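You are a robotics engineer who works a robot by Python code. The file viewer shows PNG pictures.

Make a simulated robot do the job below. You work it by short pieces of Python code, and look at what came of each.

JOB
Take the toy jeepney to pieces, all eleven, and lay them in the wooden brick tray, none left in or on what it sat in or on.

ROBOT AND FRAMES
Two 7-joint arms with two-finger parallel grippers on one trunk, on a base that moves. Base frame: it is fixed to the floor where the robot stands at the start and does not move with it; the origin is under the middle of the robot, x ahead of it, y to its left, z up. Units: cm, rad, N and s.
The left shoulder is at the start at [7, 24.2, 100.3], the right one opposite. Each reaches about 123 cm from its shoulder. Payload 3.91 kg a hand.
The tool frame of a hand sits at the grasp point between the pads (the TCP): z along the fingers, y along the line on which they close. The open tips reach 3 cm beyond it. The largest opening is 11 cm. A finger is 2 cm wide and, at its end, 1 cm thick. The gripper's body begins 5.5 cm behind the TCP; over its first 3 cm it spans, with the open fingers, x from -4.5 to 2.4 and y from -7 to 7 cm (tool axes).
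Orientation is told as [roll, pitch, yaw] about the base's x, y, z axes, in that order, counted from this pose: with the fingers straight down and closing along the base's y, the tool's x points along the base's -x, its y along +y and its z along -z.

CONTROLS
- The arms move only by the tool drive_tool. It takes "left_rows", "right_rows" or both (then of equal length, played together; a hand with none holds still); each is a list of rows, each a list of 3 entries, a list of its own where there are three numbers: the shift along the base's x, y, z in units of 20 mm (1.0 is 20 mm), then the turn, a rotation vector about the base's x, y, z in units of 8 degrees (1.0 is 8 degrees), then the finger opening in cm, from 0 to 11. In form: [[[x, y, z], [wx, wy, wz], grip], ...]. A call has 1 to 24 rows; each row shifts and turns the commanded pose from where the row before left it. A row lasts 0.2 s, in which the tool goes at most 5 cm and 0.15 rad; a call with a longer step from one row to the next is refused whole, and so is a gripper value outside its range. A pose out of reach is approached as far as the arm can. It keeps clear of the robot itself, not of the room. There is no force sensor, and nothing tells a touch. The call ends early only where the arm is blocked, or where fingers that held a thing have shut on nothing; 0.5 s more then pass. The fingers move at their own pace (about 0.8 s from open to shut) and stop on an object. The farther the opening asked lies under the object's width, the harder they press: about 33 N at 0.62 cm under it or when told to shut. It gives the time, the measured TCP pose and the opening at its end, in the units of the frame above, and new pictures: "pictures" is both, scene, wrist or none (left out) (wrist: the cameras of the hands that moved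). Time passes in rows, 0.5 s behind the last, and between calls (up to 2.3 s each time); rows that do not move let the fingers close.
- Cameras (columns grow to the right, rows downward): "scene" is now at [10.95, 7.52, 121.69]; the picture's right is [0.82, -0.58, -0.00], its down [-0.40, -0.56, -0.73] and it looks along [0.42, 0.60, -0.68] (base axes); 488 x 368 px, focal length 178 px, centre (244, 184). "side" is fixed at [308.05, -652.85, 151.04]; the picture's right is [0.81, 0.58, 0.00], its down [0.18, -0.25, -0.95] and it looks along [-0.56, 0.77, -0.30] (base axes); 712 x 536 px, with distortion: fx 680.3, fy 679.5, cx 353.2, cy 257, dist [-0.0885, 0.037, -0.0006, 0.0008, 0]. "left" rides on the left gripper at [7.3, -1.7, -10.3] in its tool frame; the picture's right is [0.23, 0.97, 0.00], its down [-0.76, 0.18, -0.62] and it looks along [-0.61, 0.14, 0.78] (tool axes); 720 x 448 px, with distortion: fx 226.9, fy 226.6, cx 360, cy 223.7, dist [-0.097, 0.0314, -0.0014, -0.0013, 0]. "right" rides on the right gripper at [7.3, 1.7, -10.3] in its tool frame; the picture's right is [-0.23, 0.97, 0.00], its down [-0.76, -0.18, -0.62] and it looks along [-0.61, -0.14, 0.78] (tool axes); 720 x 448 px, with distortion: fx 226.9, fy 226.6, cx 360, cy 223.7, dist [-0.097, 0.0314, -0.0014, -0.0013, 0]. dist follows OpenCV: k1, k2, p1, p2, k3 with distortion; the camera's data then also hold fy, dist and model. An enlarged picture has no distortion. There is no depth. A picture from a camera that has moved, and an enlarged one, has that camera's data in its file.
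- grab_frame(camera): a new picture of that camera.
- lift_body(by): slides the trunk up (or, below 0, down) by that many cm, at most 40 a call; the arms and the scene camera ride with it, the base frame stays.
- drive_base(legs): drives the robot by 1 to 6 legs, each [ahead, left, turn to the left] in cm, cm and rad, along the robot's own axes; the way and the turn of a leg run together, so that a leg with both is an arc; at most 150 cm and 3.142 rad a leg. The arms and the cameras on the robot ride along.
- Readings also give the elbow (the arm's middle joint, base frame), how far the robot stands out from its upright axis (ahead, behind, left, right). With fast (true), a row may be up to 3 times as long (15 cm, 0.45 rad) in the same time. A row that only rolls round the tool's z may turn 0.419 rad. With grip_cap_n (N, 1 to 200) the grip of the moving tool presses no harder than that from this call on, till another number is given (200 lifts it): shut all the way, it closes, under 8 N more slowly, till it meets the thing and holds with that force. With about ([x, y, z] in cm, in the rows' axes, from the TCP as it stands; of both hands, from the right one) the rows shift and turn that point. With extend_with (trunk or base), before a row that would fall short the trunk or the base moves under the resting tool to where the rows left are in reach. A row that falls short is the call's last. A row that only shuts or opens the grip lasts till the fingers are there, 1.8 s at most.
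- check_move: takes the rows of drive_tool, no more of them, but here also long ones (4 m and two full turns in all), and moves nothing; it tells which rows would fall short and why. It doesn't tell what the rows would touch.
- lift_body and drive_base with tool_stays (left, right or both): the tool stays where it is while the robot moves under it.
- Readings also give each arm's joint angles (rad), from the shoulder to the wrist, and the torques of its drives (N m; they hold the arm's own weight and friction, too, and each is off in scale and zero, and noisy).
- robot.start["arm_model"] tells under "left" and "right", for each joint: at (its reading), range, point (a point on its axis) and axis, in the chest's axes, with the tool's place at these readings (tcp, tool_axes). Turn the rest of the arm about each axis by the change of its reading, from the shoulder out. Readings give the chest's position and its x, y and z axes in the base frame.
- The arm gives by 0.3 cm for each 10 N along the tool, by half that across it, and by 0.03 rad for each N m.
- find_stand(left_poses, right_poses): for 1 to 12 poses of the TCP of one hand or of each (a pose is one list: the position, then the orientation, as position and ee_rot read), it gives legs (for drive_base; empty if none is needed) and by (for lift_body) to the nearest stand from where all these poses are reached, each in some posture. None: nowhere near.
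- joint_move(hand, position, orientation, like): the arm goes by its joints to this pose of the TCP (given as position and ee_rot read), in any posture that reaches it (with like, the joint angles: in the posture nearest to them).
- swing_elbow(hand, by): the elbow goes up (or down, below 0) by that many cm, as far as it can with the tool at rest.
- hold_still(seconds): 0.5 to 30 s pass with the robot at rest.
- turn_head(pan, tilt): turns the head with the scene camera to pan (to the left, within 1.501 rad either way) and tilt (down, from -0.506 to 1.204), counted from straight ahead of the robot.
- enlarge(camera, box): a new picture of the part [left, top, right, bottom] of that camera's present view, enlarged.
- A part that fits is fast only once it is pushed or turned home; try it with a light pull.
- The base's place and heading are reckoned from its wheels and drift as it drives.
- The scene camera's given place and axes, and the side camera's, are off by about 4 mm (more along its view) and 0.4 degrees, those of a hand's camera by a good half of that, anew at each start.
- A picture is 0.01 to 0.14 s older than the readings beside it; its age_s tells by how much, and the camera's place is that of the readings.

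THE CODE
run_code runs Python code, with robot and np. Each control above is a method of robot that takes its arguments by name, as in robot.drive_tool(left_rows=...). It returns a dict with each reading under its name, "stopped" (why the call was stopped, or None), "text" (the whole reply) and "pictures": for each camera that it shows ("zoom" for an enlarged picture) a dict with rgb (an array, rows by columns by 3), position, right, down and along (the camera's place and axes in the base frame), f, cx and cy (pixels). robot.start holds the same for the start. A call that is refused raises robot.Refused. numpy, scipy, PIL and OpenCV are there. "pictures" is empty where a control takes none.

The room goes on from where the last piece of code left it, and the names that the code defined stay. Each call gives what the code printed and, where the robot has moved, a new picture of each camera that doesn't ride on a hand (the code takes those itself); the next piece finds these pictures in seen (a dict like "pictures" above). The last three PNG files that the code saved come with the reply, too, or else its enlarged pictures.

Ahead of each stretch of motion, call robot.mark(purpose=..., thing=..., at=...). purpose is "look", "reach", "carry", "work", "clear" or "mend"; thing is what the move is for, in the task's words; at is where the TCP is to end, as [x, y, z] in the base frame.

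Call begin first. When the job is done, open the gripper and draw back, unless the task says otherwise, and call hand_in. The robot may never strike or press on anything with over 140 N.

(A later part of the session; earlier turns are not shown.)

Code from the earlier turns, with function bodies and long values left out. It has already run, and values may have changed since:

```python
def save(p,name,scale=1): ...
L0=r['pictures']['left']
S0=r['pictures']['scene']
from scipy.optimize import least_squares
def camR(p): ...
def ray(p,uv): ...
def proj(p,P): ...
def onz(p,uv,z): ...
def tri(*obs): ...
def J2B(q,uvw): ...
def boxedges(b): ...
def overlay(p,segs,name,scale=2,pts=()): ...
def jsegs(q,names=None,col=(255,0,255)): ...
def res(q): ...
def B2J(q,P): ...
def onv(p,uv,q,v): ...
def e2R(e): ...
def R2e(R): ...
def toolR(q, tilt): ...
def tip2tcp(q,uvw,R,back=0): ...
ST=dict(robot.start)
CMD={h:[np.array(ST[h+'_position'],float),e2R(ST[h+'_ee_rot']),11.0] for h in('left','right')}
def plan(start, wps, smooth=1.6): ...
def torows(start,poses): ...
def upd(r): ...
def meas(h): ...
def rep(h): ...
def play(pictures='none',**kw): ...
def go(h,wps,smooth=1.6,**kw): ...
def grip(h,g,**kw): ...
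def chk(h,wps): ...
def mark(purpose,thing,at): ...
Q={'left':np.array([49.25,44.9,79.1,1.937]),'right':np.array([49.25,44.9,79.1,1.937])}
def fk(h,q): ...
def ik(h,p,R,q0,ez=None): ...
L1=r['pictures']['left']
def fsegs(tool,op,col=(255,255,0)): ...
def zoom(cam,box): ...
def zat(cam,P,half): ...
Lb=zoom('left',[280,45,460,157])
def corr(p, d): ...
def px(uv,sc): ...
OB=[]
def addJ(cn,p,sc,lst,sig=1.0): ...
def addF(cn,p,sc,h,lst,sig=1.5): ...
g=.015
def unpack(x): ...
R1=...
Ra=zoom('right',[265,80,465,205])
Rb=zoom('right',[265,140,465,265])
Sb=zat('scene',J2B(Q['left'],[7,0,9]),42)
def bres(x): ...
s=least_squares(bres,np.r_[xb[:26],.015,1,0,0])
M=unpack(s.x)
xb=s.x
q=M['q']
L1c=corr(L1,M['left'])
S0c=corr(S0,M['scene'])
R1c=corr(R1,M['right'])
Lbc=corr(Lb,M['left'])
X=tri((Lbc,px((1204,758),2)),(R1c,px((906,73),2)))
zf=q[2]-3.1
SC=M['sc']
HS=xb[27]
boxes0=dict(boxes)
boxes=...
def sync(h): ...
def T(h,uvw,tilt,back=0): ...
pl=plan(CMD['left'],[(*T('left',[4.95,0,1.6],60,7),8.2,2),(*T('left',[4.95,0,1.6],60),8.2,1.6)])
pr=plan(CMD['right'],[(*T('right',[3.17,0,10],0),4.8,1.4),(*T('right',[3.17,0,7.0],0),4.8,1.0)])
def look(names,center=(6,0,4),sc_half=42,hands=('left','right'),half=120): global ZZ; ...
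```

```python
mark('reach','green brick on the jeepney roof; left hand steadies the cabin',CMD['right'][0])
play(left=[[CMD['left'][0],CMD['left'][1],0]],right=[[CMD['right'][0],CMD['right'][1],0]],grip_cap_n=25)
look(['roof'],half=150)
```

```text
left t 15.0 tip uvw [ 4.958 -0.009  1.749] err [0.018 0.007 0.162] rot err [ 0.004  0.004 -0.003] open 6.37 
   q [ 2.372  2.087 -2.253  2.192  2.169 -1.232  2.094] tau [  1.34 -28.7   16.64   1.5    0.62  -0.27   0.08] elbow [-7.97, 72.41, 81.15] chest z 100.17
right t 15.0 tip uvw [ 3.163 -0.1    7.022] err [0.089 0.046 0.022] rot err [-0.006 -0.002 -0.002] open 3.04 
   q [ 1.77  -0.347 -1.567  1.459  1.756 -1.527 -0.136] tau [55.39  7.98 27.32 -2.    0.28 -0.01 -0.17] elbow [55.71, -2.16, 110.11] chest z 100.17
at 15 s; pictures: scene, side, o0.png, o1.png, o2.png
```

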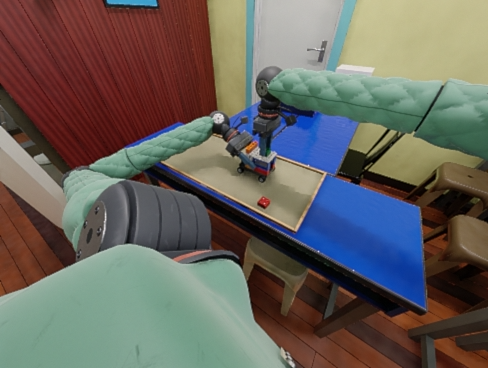

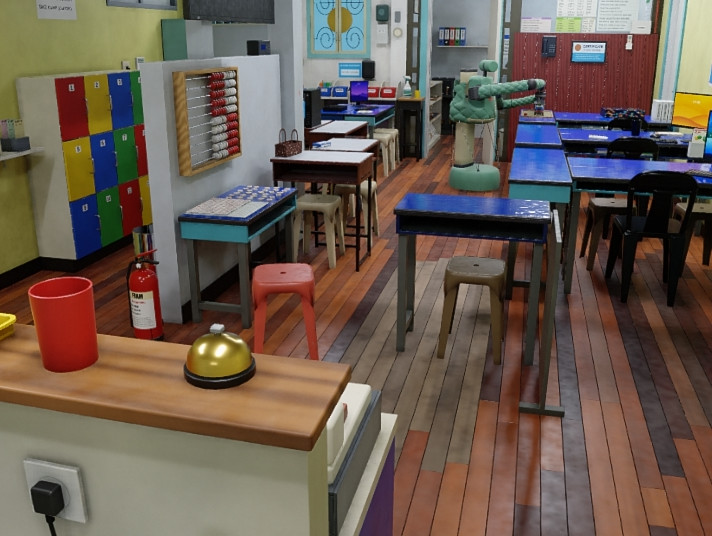

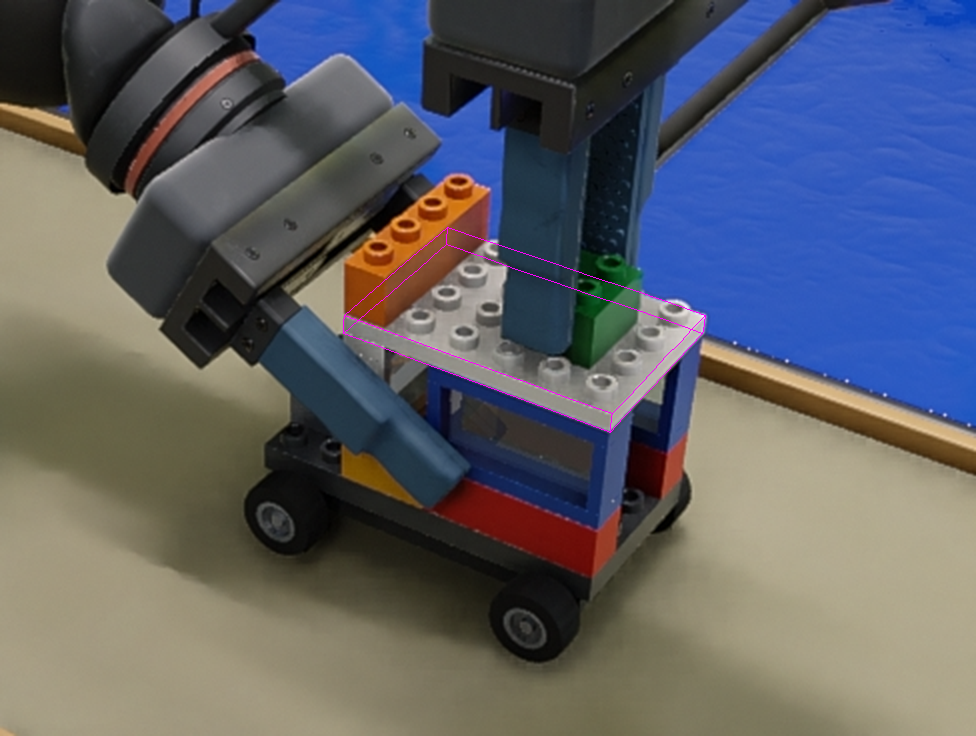

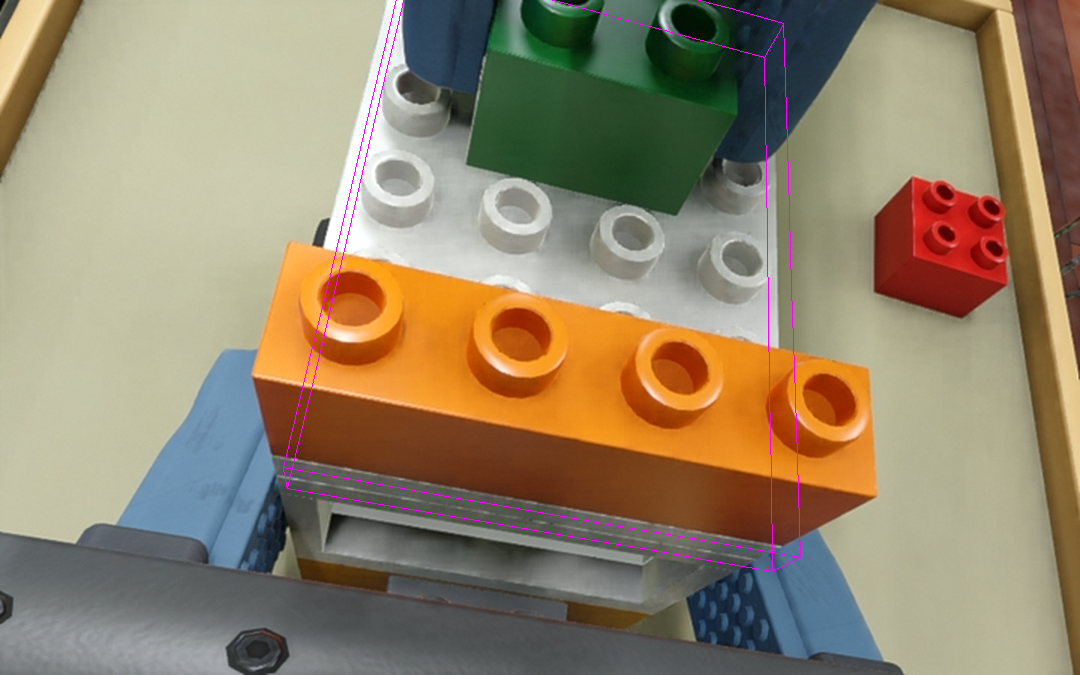

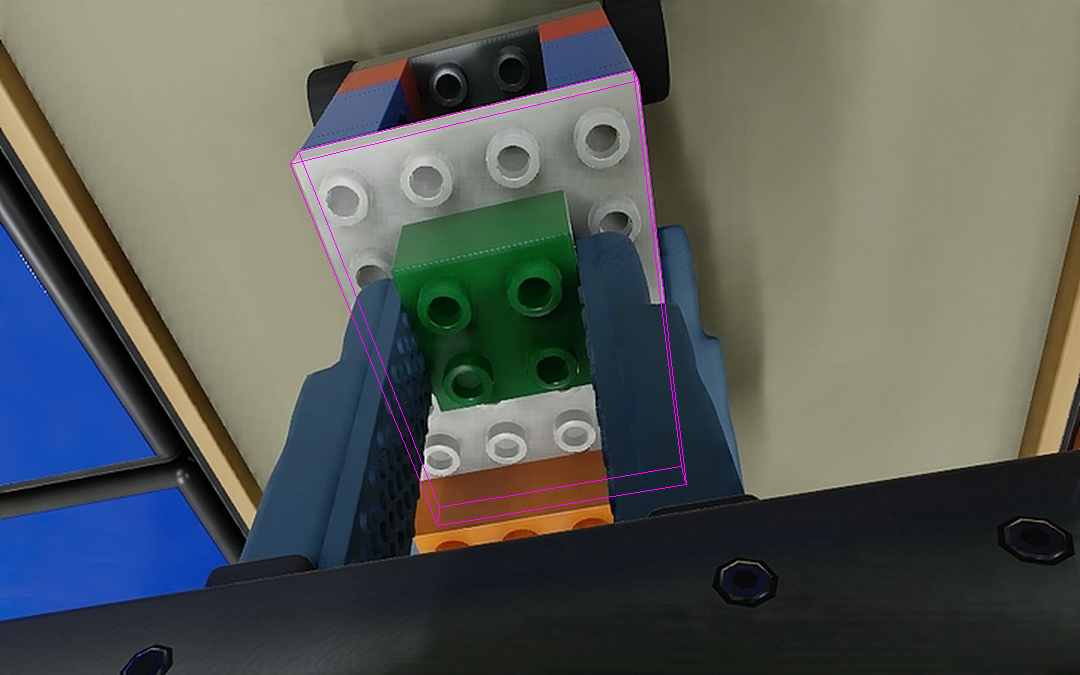

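```python
UP=np.array([0,0,1.])
mark('work','green brick: pull it off the roof',CMD['right'][0]+1.6*UP)
go('right',[(CMD['right'][0]+1.6*UP,None,0,0.35)],smooth=1); rep('left')
look(['roof'],half=150)
```

```text
right t 16.4 tip uvw [3.152 0.084 8.422] err [-0.071 -0.034 -0.178] rot err [-0.004  0.    -0.002] open 3.04 
   q [ 1.78  -0.346 -1.548  1.457  1.766 -1.545 -0.138] tau [55.49  7.35 24.82 -2.01  0.63 -0.27  0.15] elbow [55.38, -2.54, 110.9] chest z 100.18
left t 16.4 tip uvw [4.915 0.027 1.754] err [-0.002 -0.043  0.162] rot err [ 0.002  0.003 -0.003] open 6.37 
   q [ 2.37   2.087 -2.253  2.194  2.169 -1.232  2.094] tau [  1.88 -27.28  15.66   1.53   0.48   0.04   0.22] elbow [-7.97, 72.41, 81.15] chest z 100.18
at 17 s; pictures: scene, side, o0.png, o1.png, o2.png
```

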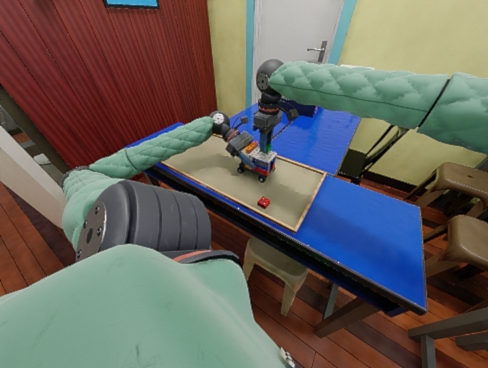

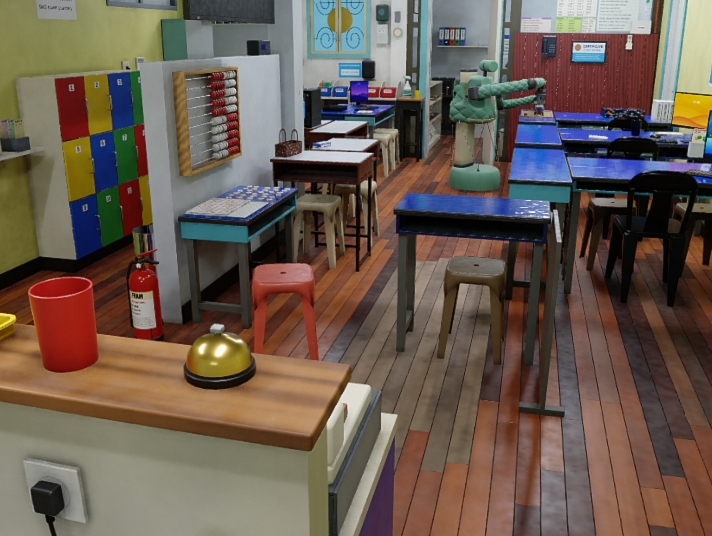

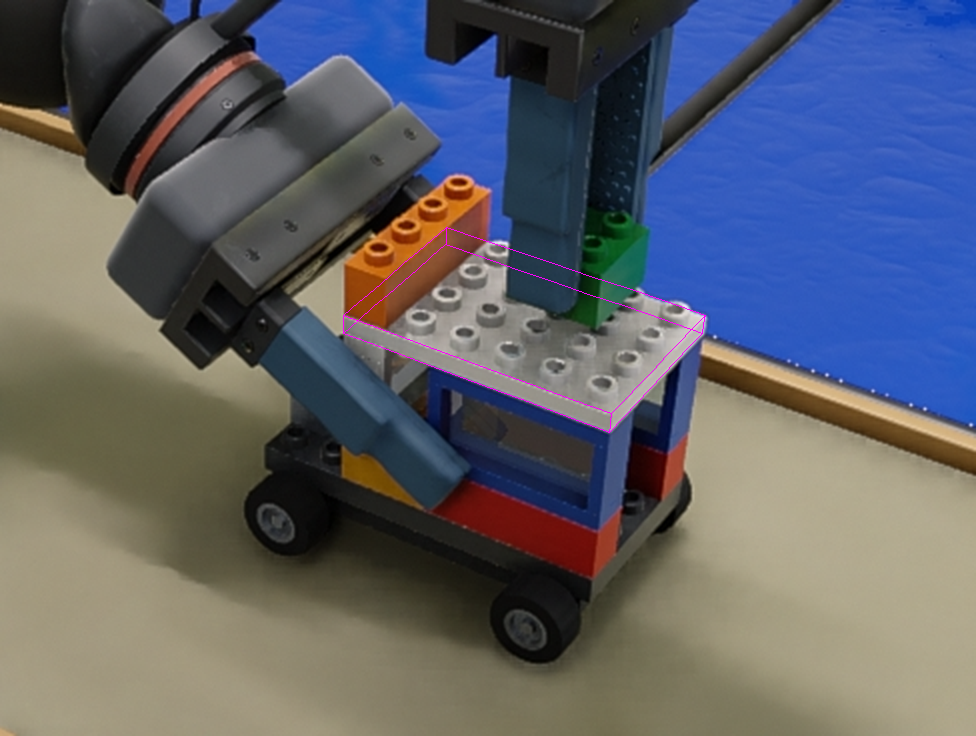

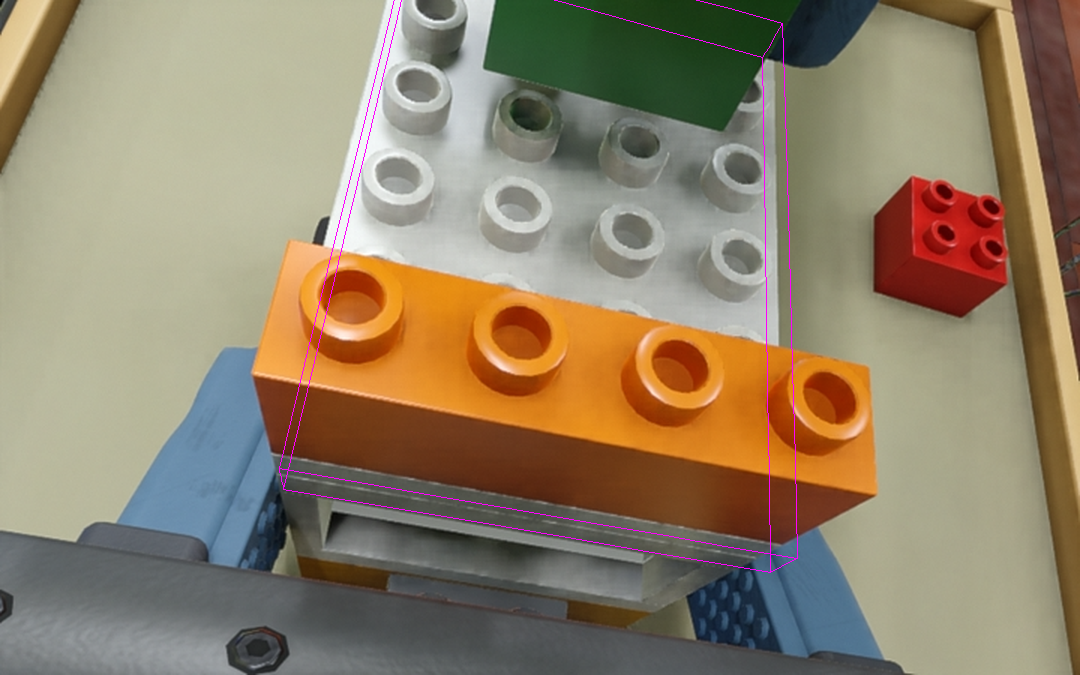

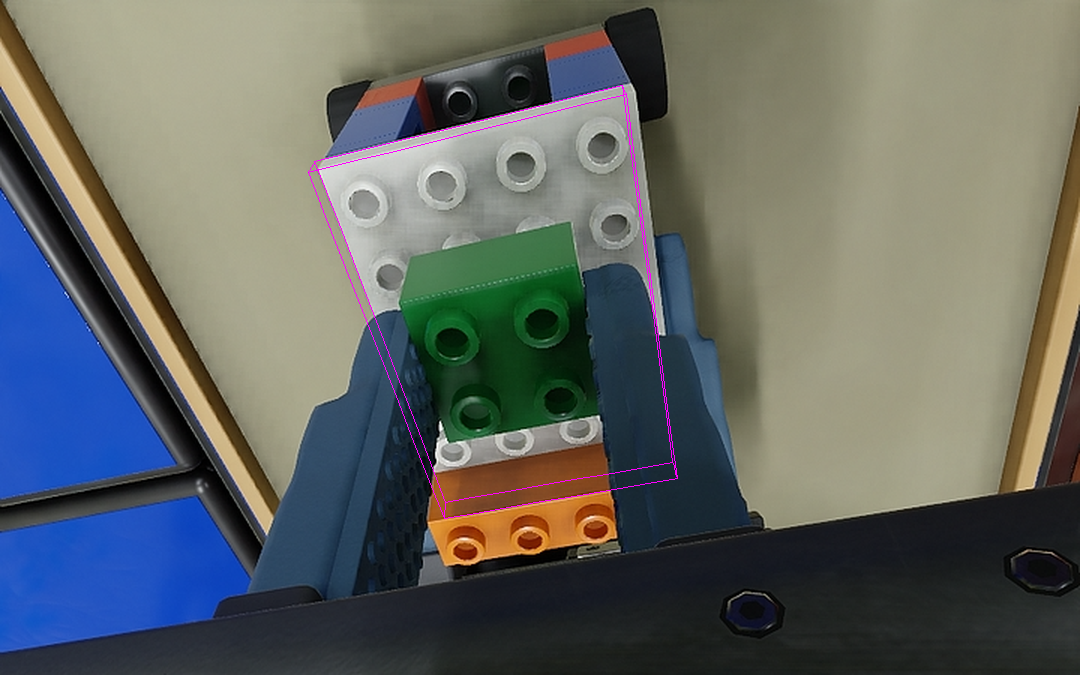

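```python
def W(h,uvw,tilt,g,v,back=0): return (*T(h,uvw,tilt,back),g,v)
wps=[W('right',[-3.5,-3,9.2],0,0,2.5),W('right',[-13,-8.5,0.3],0,0,3),W('right',[-13,-8.5,-2.48],0,0,0.8)]
mark('carry','green brick to the wooden brick tray',wps[-1][0])
go('right',wps)
look([],center=(-13,-8.5,-2),sc_half=30,hands=('right',),half=120)
```

```text
right t 19.5 tip uvw [-13.016  -8.572  -2.438] err [0.071 0.03  0.042] rot err [-0.006 -0.    -0.002] open 3.04 
   q [ 1.655 -0.112 -1.677  1.518  1.653 -1.459 -0.319] tau [61.5   3.51 25.53 -0.38  0.4  -0.16  0.11] elbow [60.3, -14.52, 104.21] chest z 100.26
at 20 s; pictures: scene, side, o0.png, o1.png
```

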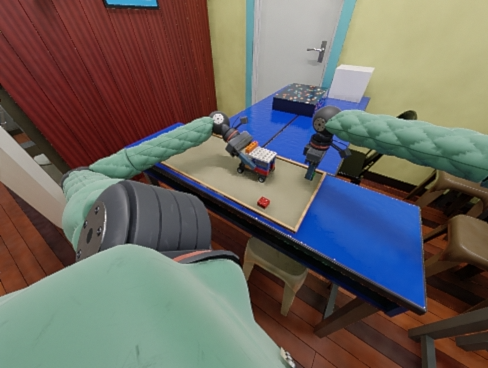

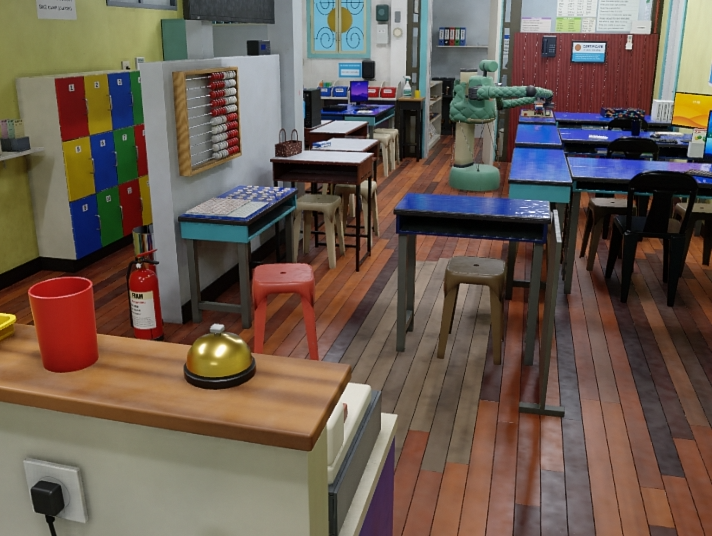

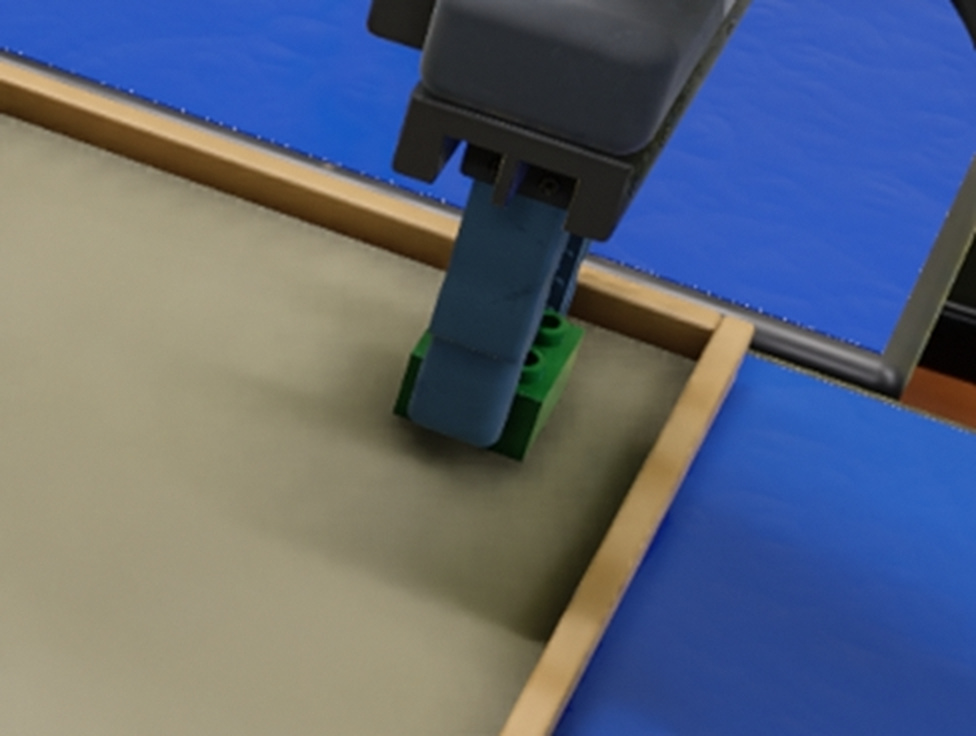

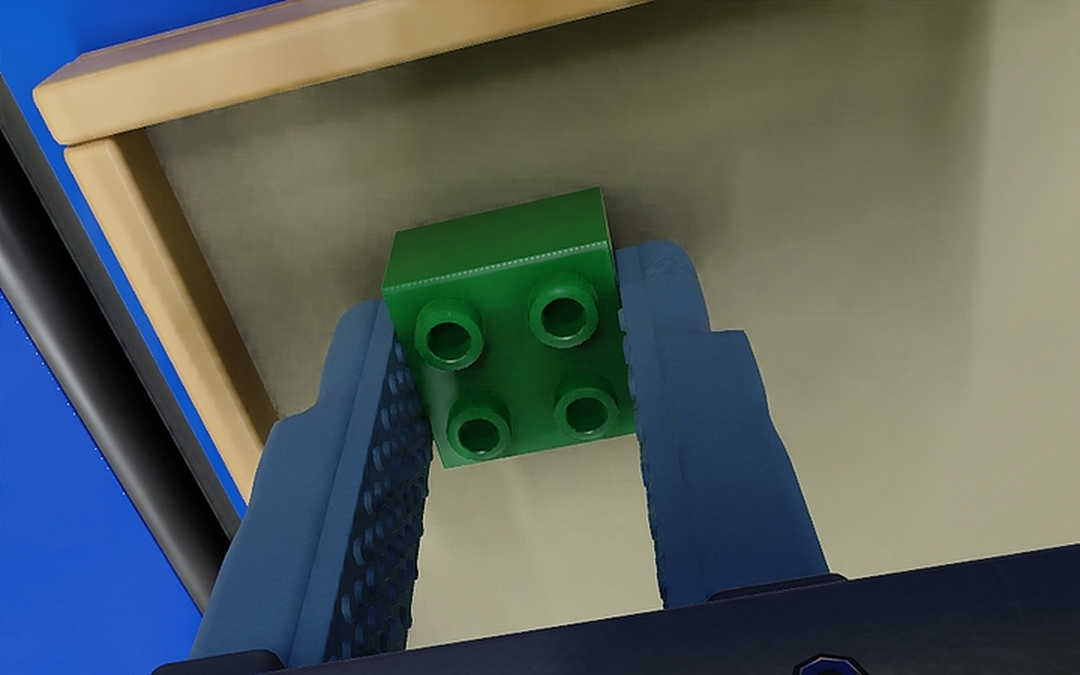

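```python
Sc=corr(ZZ['scene'],M['scene']);Rc=corr(ZZ['right'],M['right'])
for a,b in(((697,360),(147,128)),((521,461),(599,187))):
    X=tri((Sc,px(a,2)),(Rc,px(b,1.5)));print(B2J(Q['right'],X[0]),X[1])
```

```text
[[-16.775 -13.132  -3.386]] [0.01, 0.01]
[[-14.429  -7.03   -3.327]] [0.06, 0.06]
at 20 s; pictures: none, as the robot has not moved
```

```python
mark('clear','green brick',CMD['right'][0]+3*UP)
grip('right',4.8)
z=zat('right',J2B(Q['right'],(-13,-8.5,-2)),120)
wps=[W('right',[-13,-8.5,1.0],0,4.8,2),W('right',[-3,-1.5,10.5],-17,8.0,3.8),W('right',[9.0,0,7.05],-25,8.0,3.5,back=4.2),W('right',[9.0,0,7.05],-25,8.0,1.0)]
mark('reach','orange brick on the jeepney roof',wps[-1][0])
go('right',wps)
look(['orange'],center=(8,0,8),half=170)
```

```text
right t 20.3 tip uvw [-12.987  -8.497  -2.448] err [0.001 0.03  0.032] rot err [-0.006  0.003 -0.   ] open 4.79 
   q [ 1.655 -0.112 -1.676  1.518  1.655 -1.461 -0.319] tau [63.17  5.18 25.72  0.26  0.36 -0.15  0.06] elbow [60.3, -14.52, 104.21] chest z 100.26
right t 24.2 tip uvw [9.088 0.03  6.938] err [-0.055  0.085 -0.107] rot err [-0.005  0.002 -0.   ] open 7.96 
   q [ 1.625 -0.29  -1.487  1.529  1.669 -1.206 -0.126] tau [58.75  5.23 26.22  1.54  0.31  0.27 -0.04] elbow [57.83, -5.18, 103.2] chest z 99.87
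at 27 s; pictures: scene, side, o0.png, o1.png, o2.png
```

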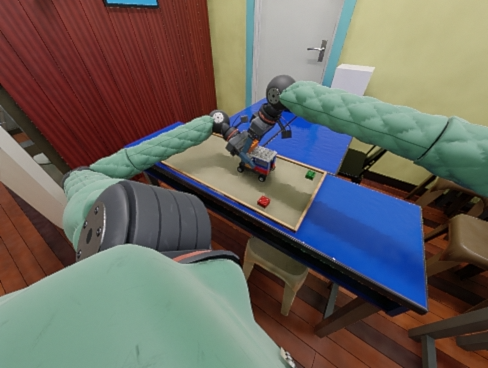

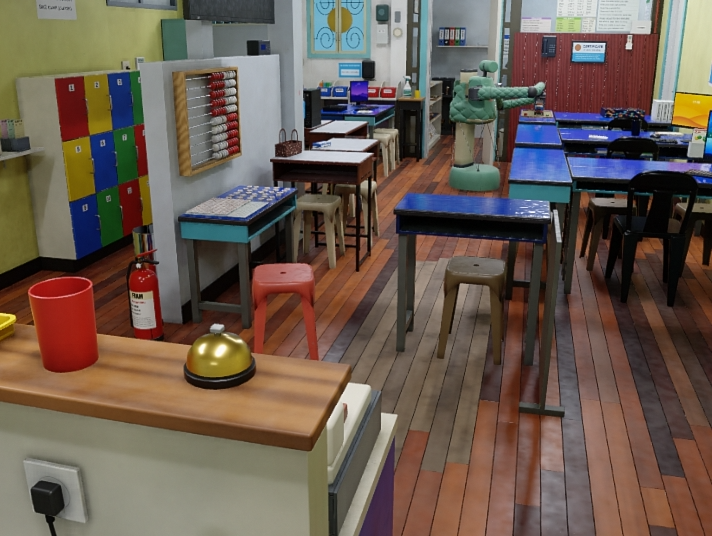

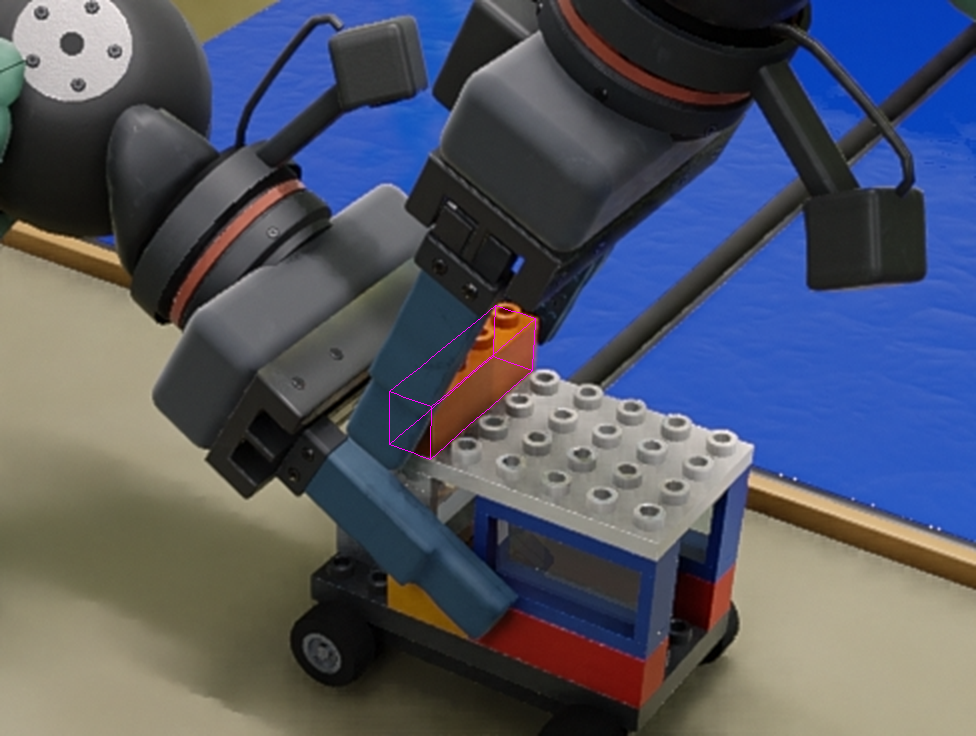

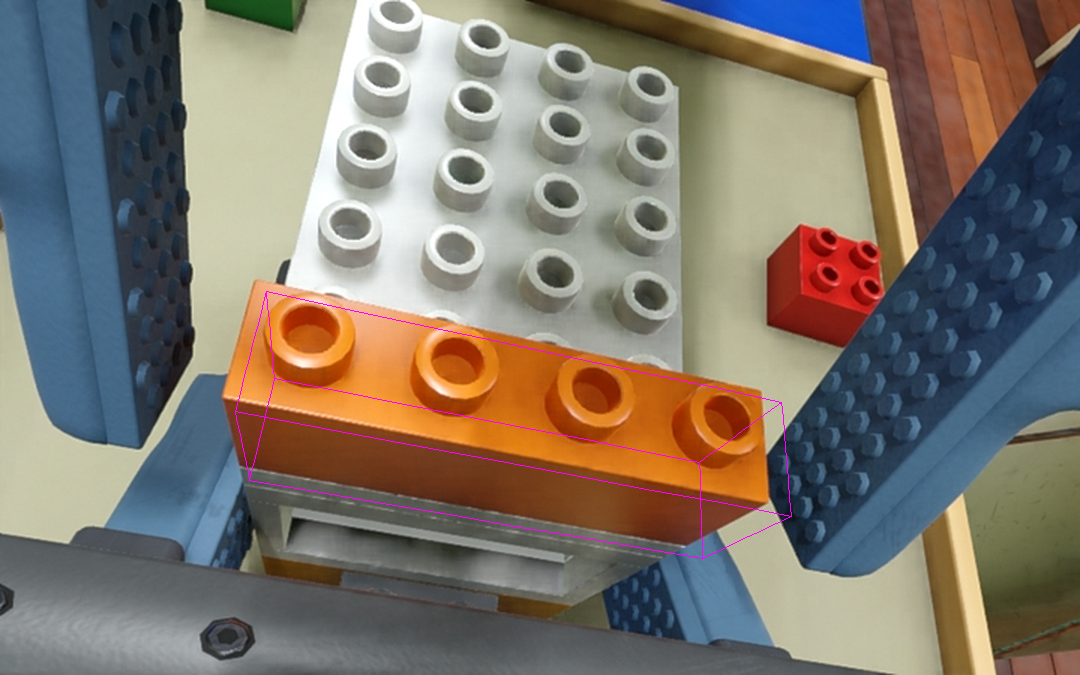

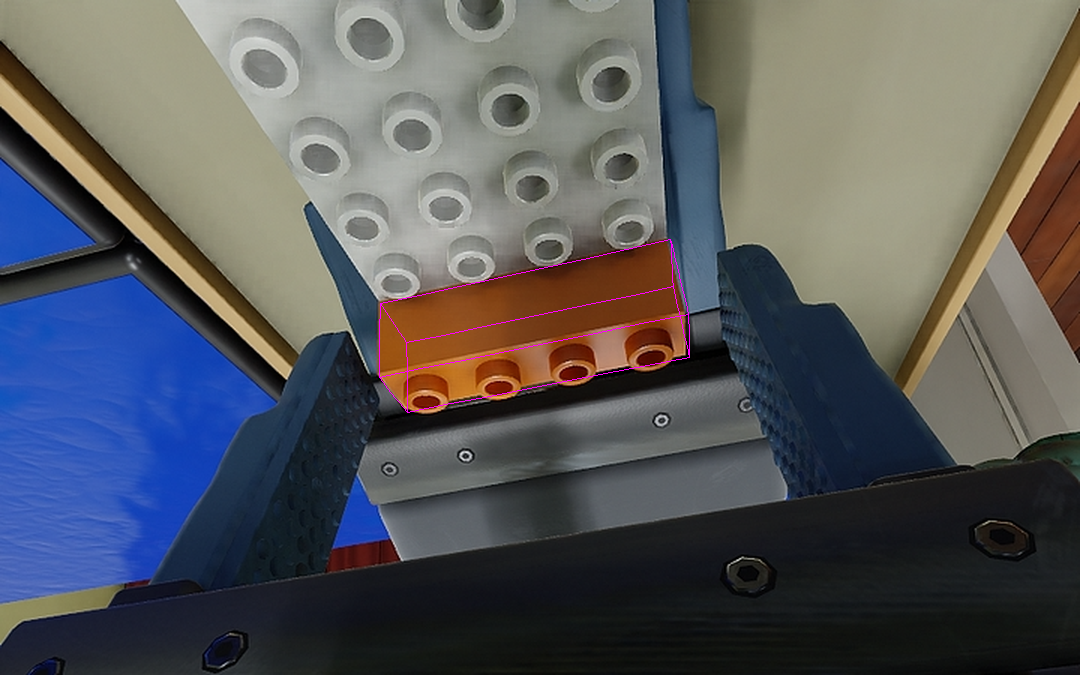

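```python
grip('right',0)
mark('work','orange brick: pull it off the roof',CMD['right'][0]+1.6*UP)
go('right',[(CMD['right'][0]+1.6*UP,None,0,0.4)],smooth=1); rep('left')
look(['roof'],center=(8,0,7),half=170)
```

```text
right t 29.7 tip uvw [ 9.117 -0.008  7.09 ] err [-0.045  0.115  0.043] rot err [-0.002 -0.003 -0.003] open 6.32 
   q [ 1.627 -0.288 -1.489  1.534  1.662 -1.203 -0.122] tau [56.46  0.88 27.62  3.28  0.8   0.21 -0.02] elbow [57.35, -5.44, 102.95] chest z 99.87
right t 31.3 tip uvw [ 8.992 -0.107  8.62 ] err [ 0.095  0.035 -0.027] rot err [-0.002 -0.002 -0.003] open 6.32 
   q [ 1.639 -0.29  -1.468  1.529  1.676 -1.22  -0.124] tau [55.06  3.52 27.82  1.32  0.57  0.2   0.04] elbow [57.35, -5.24, 103.31] chest z 99.88
left t 31.3 tip uvw [ 4.913 -0.02   1.579] err [ 0.038 -0.033 -0.008] rot err [ 0.004  0.003 -0.001] open 6.33 
   q [ 2.377  2.089 -2.25   2.194  2.169 -1.237  2.101] tau [  1.54 -26.11  14.58   1.36   0.34  -0.11  -0.05] elbow [-7.86, 72.64, 80.72] chest z 99.88
at 32 s; pictures: scene, side, o0.png, o1.png, o2.png
```

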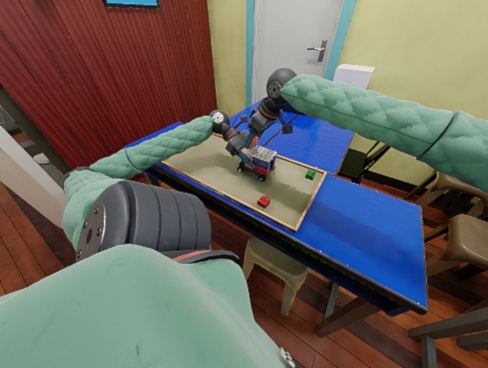

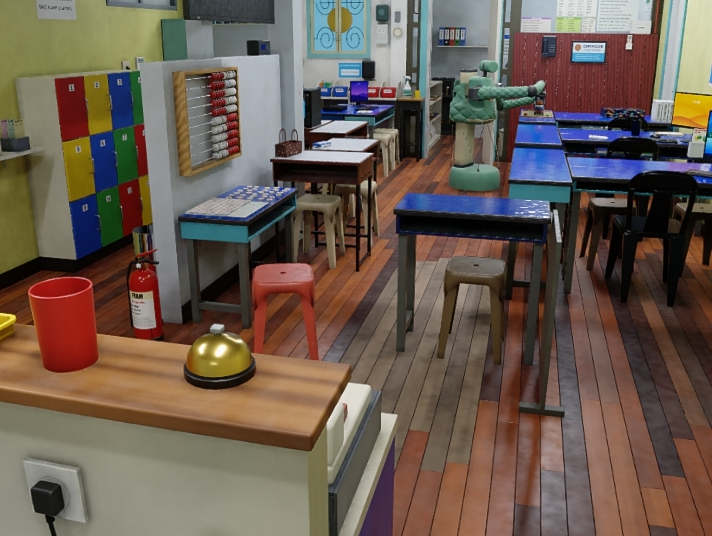

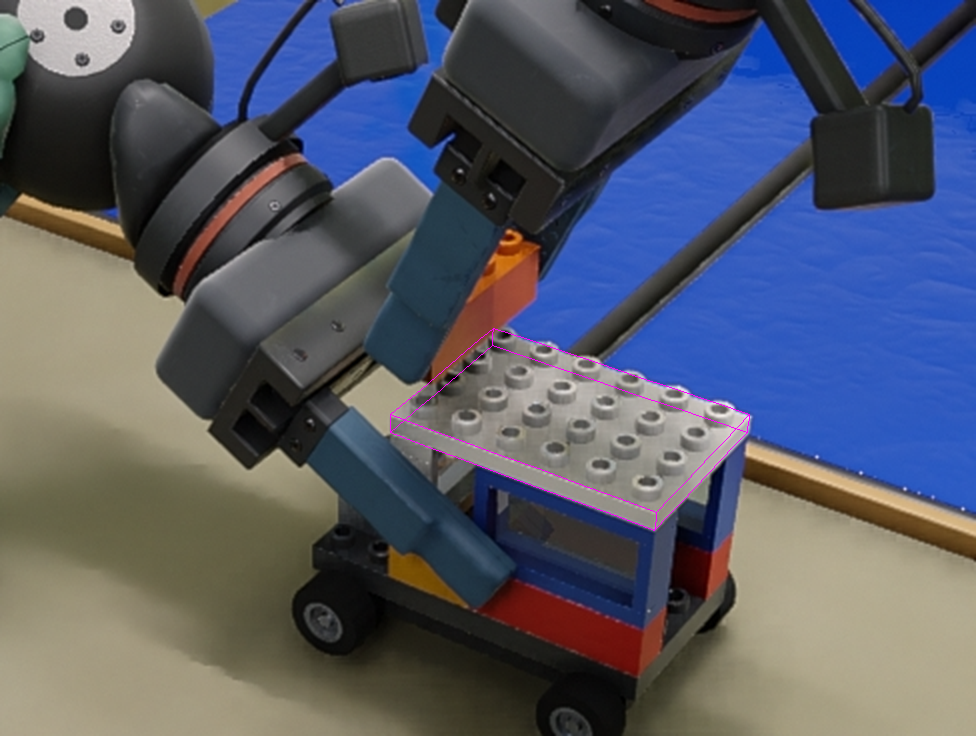

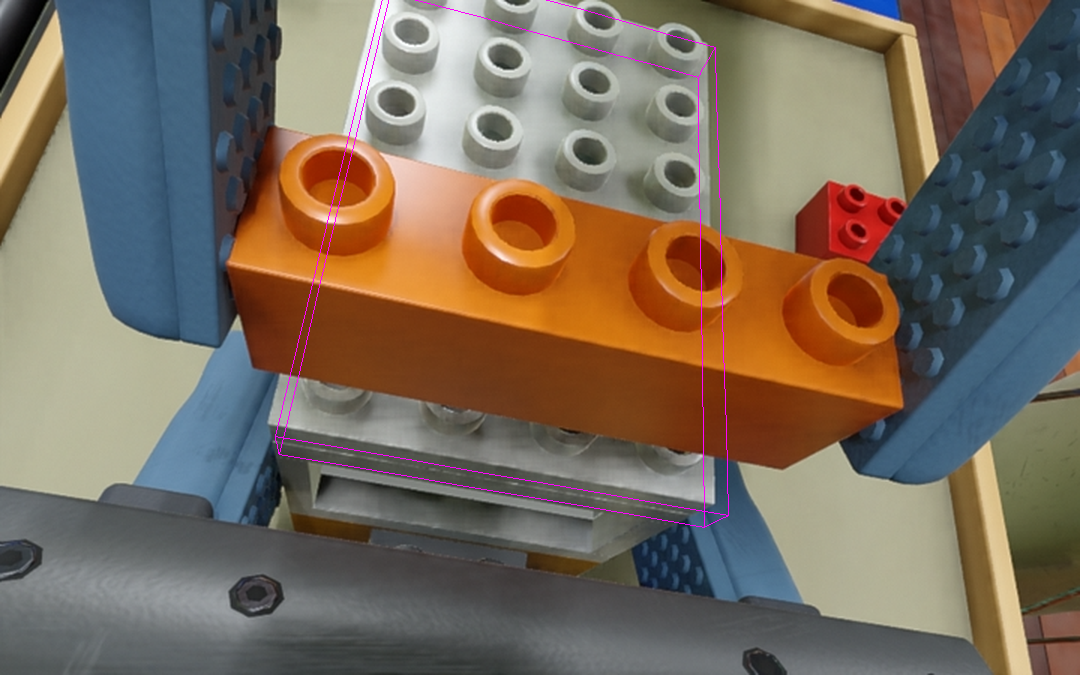

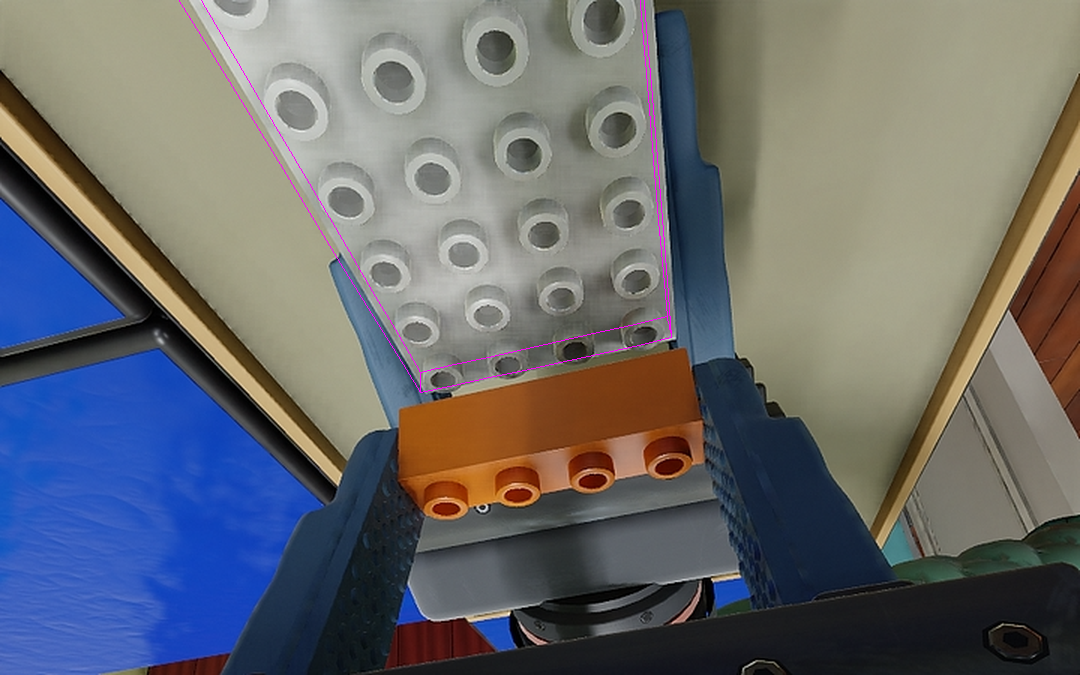

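```python
wps=[W('right',[-2.8,3,9.4],-25,0,3),W('right',[-13.7,10.5,0.5],-25,0,3),W('right',[-13.7,10.5,-2.47],-25,0,0.8)]
mark('carry','orange brick to the wooden brick tray',wps[-1][0])
r=go('right',wps)
z=zat('scene',J2B(Q['right'],(-13,10.5,-2)),30); save(z,'p0.png',2)
if not r['stopped'] and ST['right_opening']>6 and np.linalg.norm(meas('right')[0]-CMD['right'][0])<0.35:
    mark('clear','orange brick',CMD['right'][0]+3*UP)
    grip('right',8.0)
    wps=[W('right',[-13.7,10.5,1.0],-25,8,2),W('right',[-3,3,9.3],-7,8.0,3.8),W('right',[4.75,0,9.0],0,8.0,3),W('right',[4.75,0,5.78],0,8.0,0.9)]
    mark('reach','white roof plate of the jeepney',wps[-1][0])
    go('right',wps)
    look(['roof'],center=(5,0,6),half=150)
```

```text
right t 34.9 tip uvw [-13.703  10.48   -2.44 ] err [0.013 0.008 0.033] rot err [-0.002 -0.002 -0.003] open 6.32 
   q [ 1.513  0.159 -1.593  2.077  1.506 -1.134 -0.023] tau [58.72  0.62 26.8   4.63  0.43  0.15 -0.28] elbow [60.93, -28.85, 97.09] chest z 100.24
right t 35.8 tip uvw [-13.736  10.396  -2.42 ] err [0.103 0.008 0.053] rot err [-0.002 -0.002 -0.003] open 7.98 
   q [ 1.515  0.157 -1.592  2.077  1.508 -1.134 -0.021] tau [56.55  0.75 23.25  3.28  0.35  0.47 -0.26] elbow [60.77, -29.0, 97.02] chest z 100.24
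right t 39.3 tip uvw [ 4.692 -0.018  5.892] err [ 0.043 -0.036  0.112] rot err [-0.004  0.002  0.003] open 7.98 
   q [ 1.759 -0.377 -1.581  1.431  1.752 -1.515 -0.141] tau [52.95  9.58 25.74 -2.63  0.3   0.08 -0.12] elbow [55.44, -0.9, 109.51] chest z 100.26
at 41 s; pictures: scene, side, o0.png, o1.png, o2.png
```

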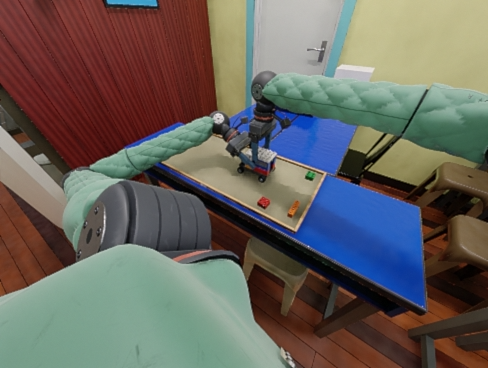

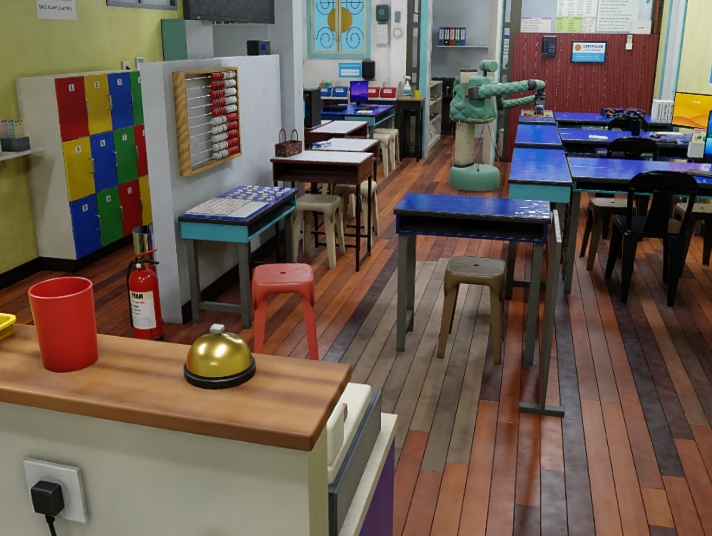

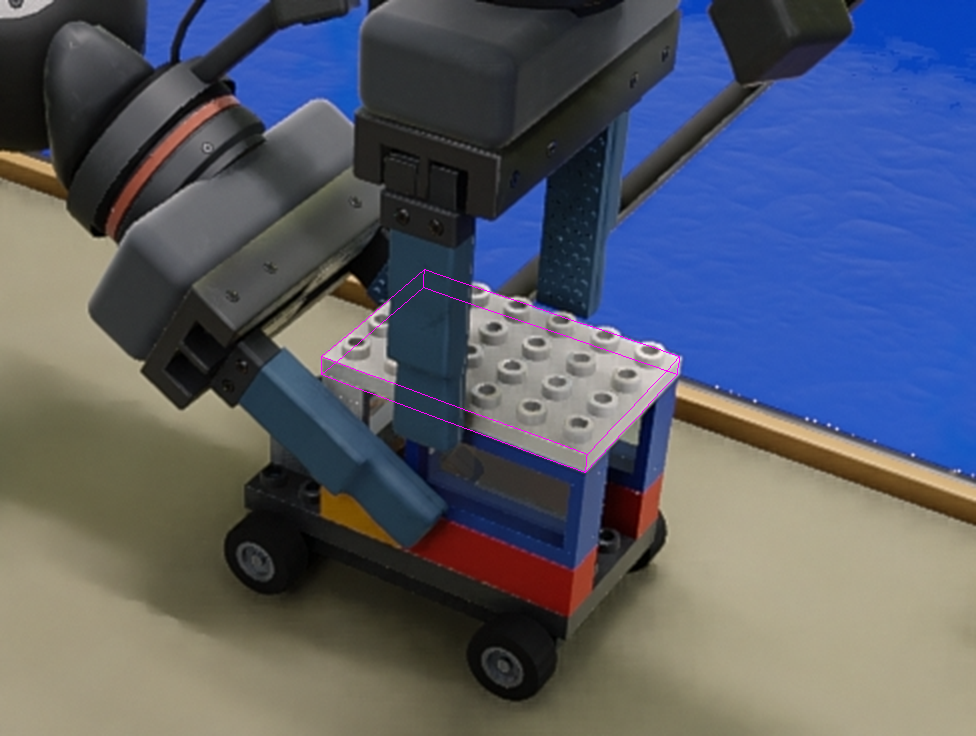

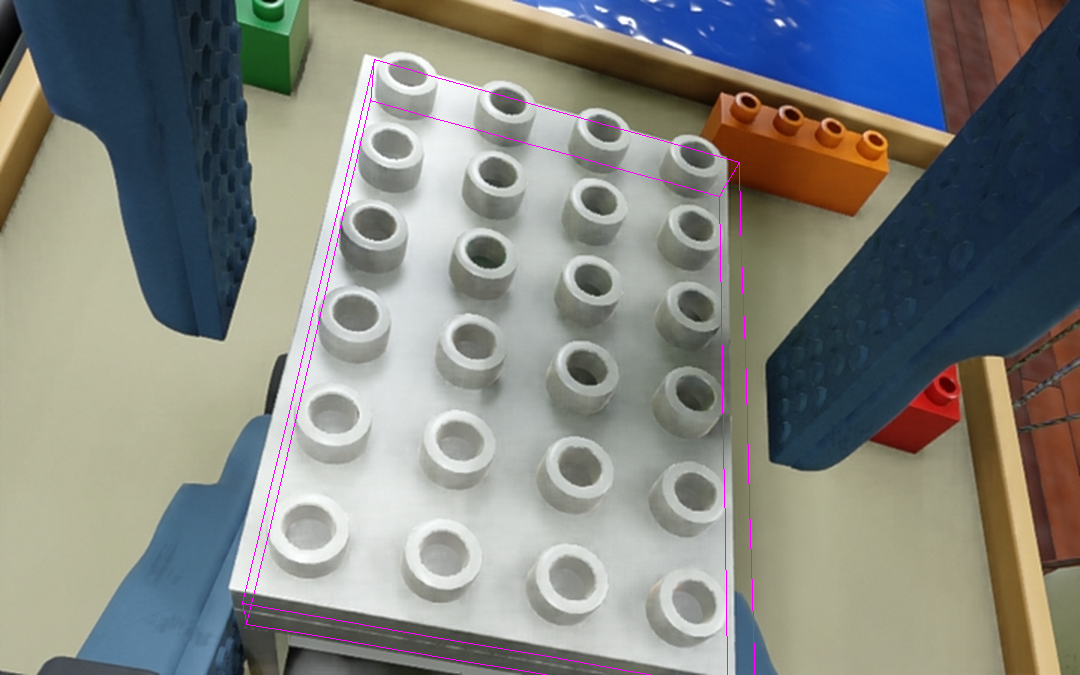

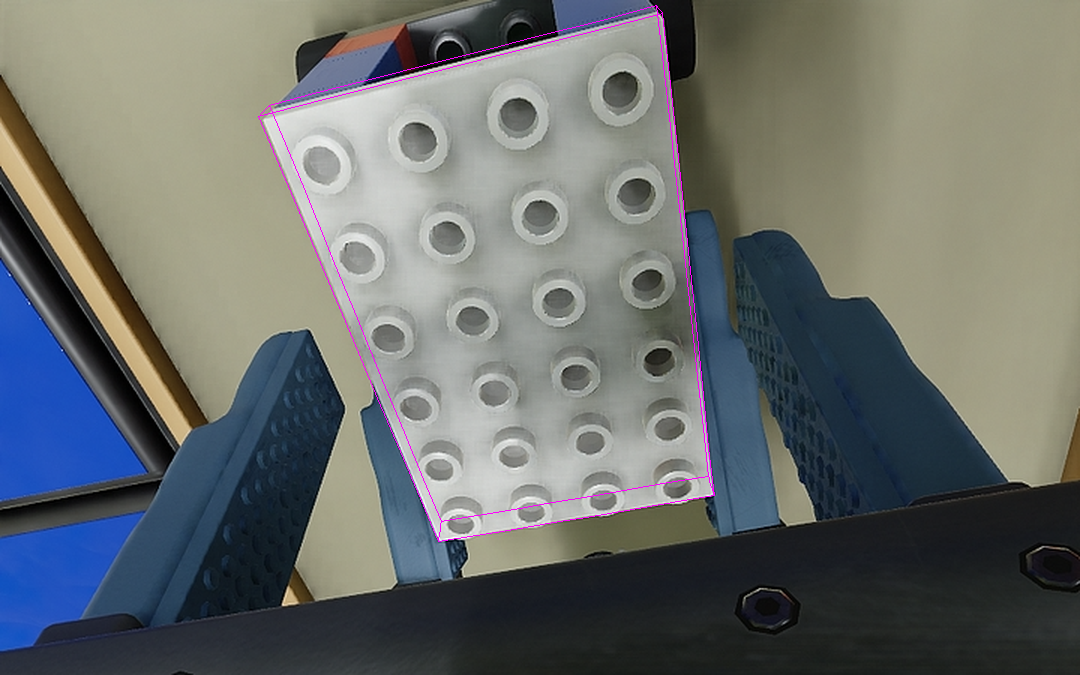

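```python
grip('right',0,grip_cap_n=200)
look([],center=(5,0,5),sc_half=30,half=150)
```

```text
right t 41.6 tip uvw [4.707 0.032 5.942] err [-0.007 -0.046  0.162] rot err [-0.002  0.002  0.003] open 6.24 
   q [ 1.759 -0.377 -1.58   1.431  1.752 -1.515 -0.141] tau [53.9   8.27 22.48 -2.74  0.11 -0.42  0.12] elbow [55.44, -0.9, 109.51] chest z 100.26
at 42 s; pictures: scene, side, o0.png, o1.png, o2.png
```

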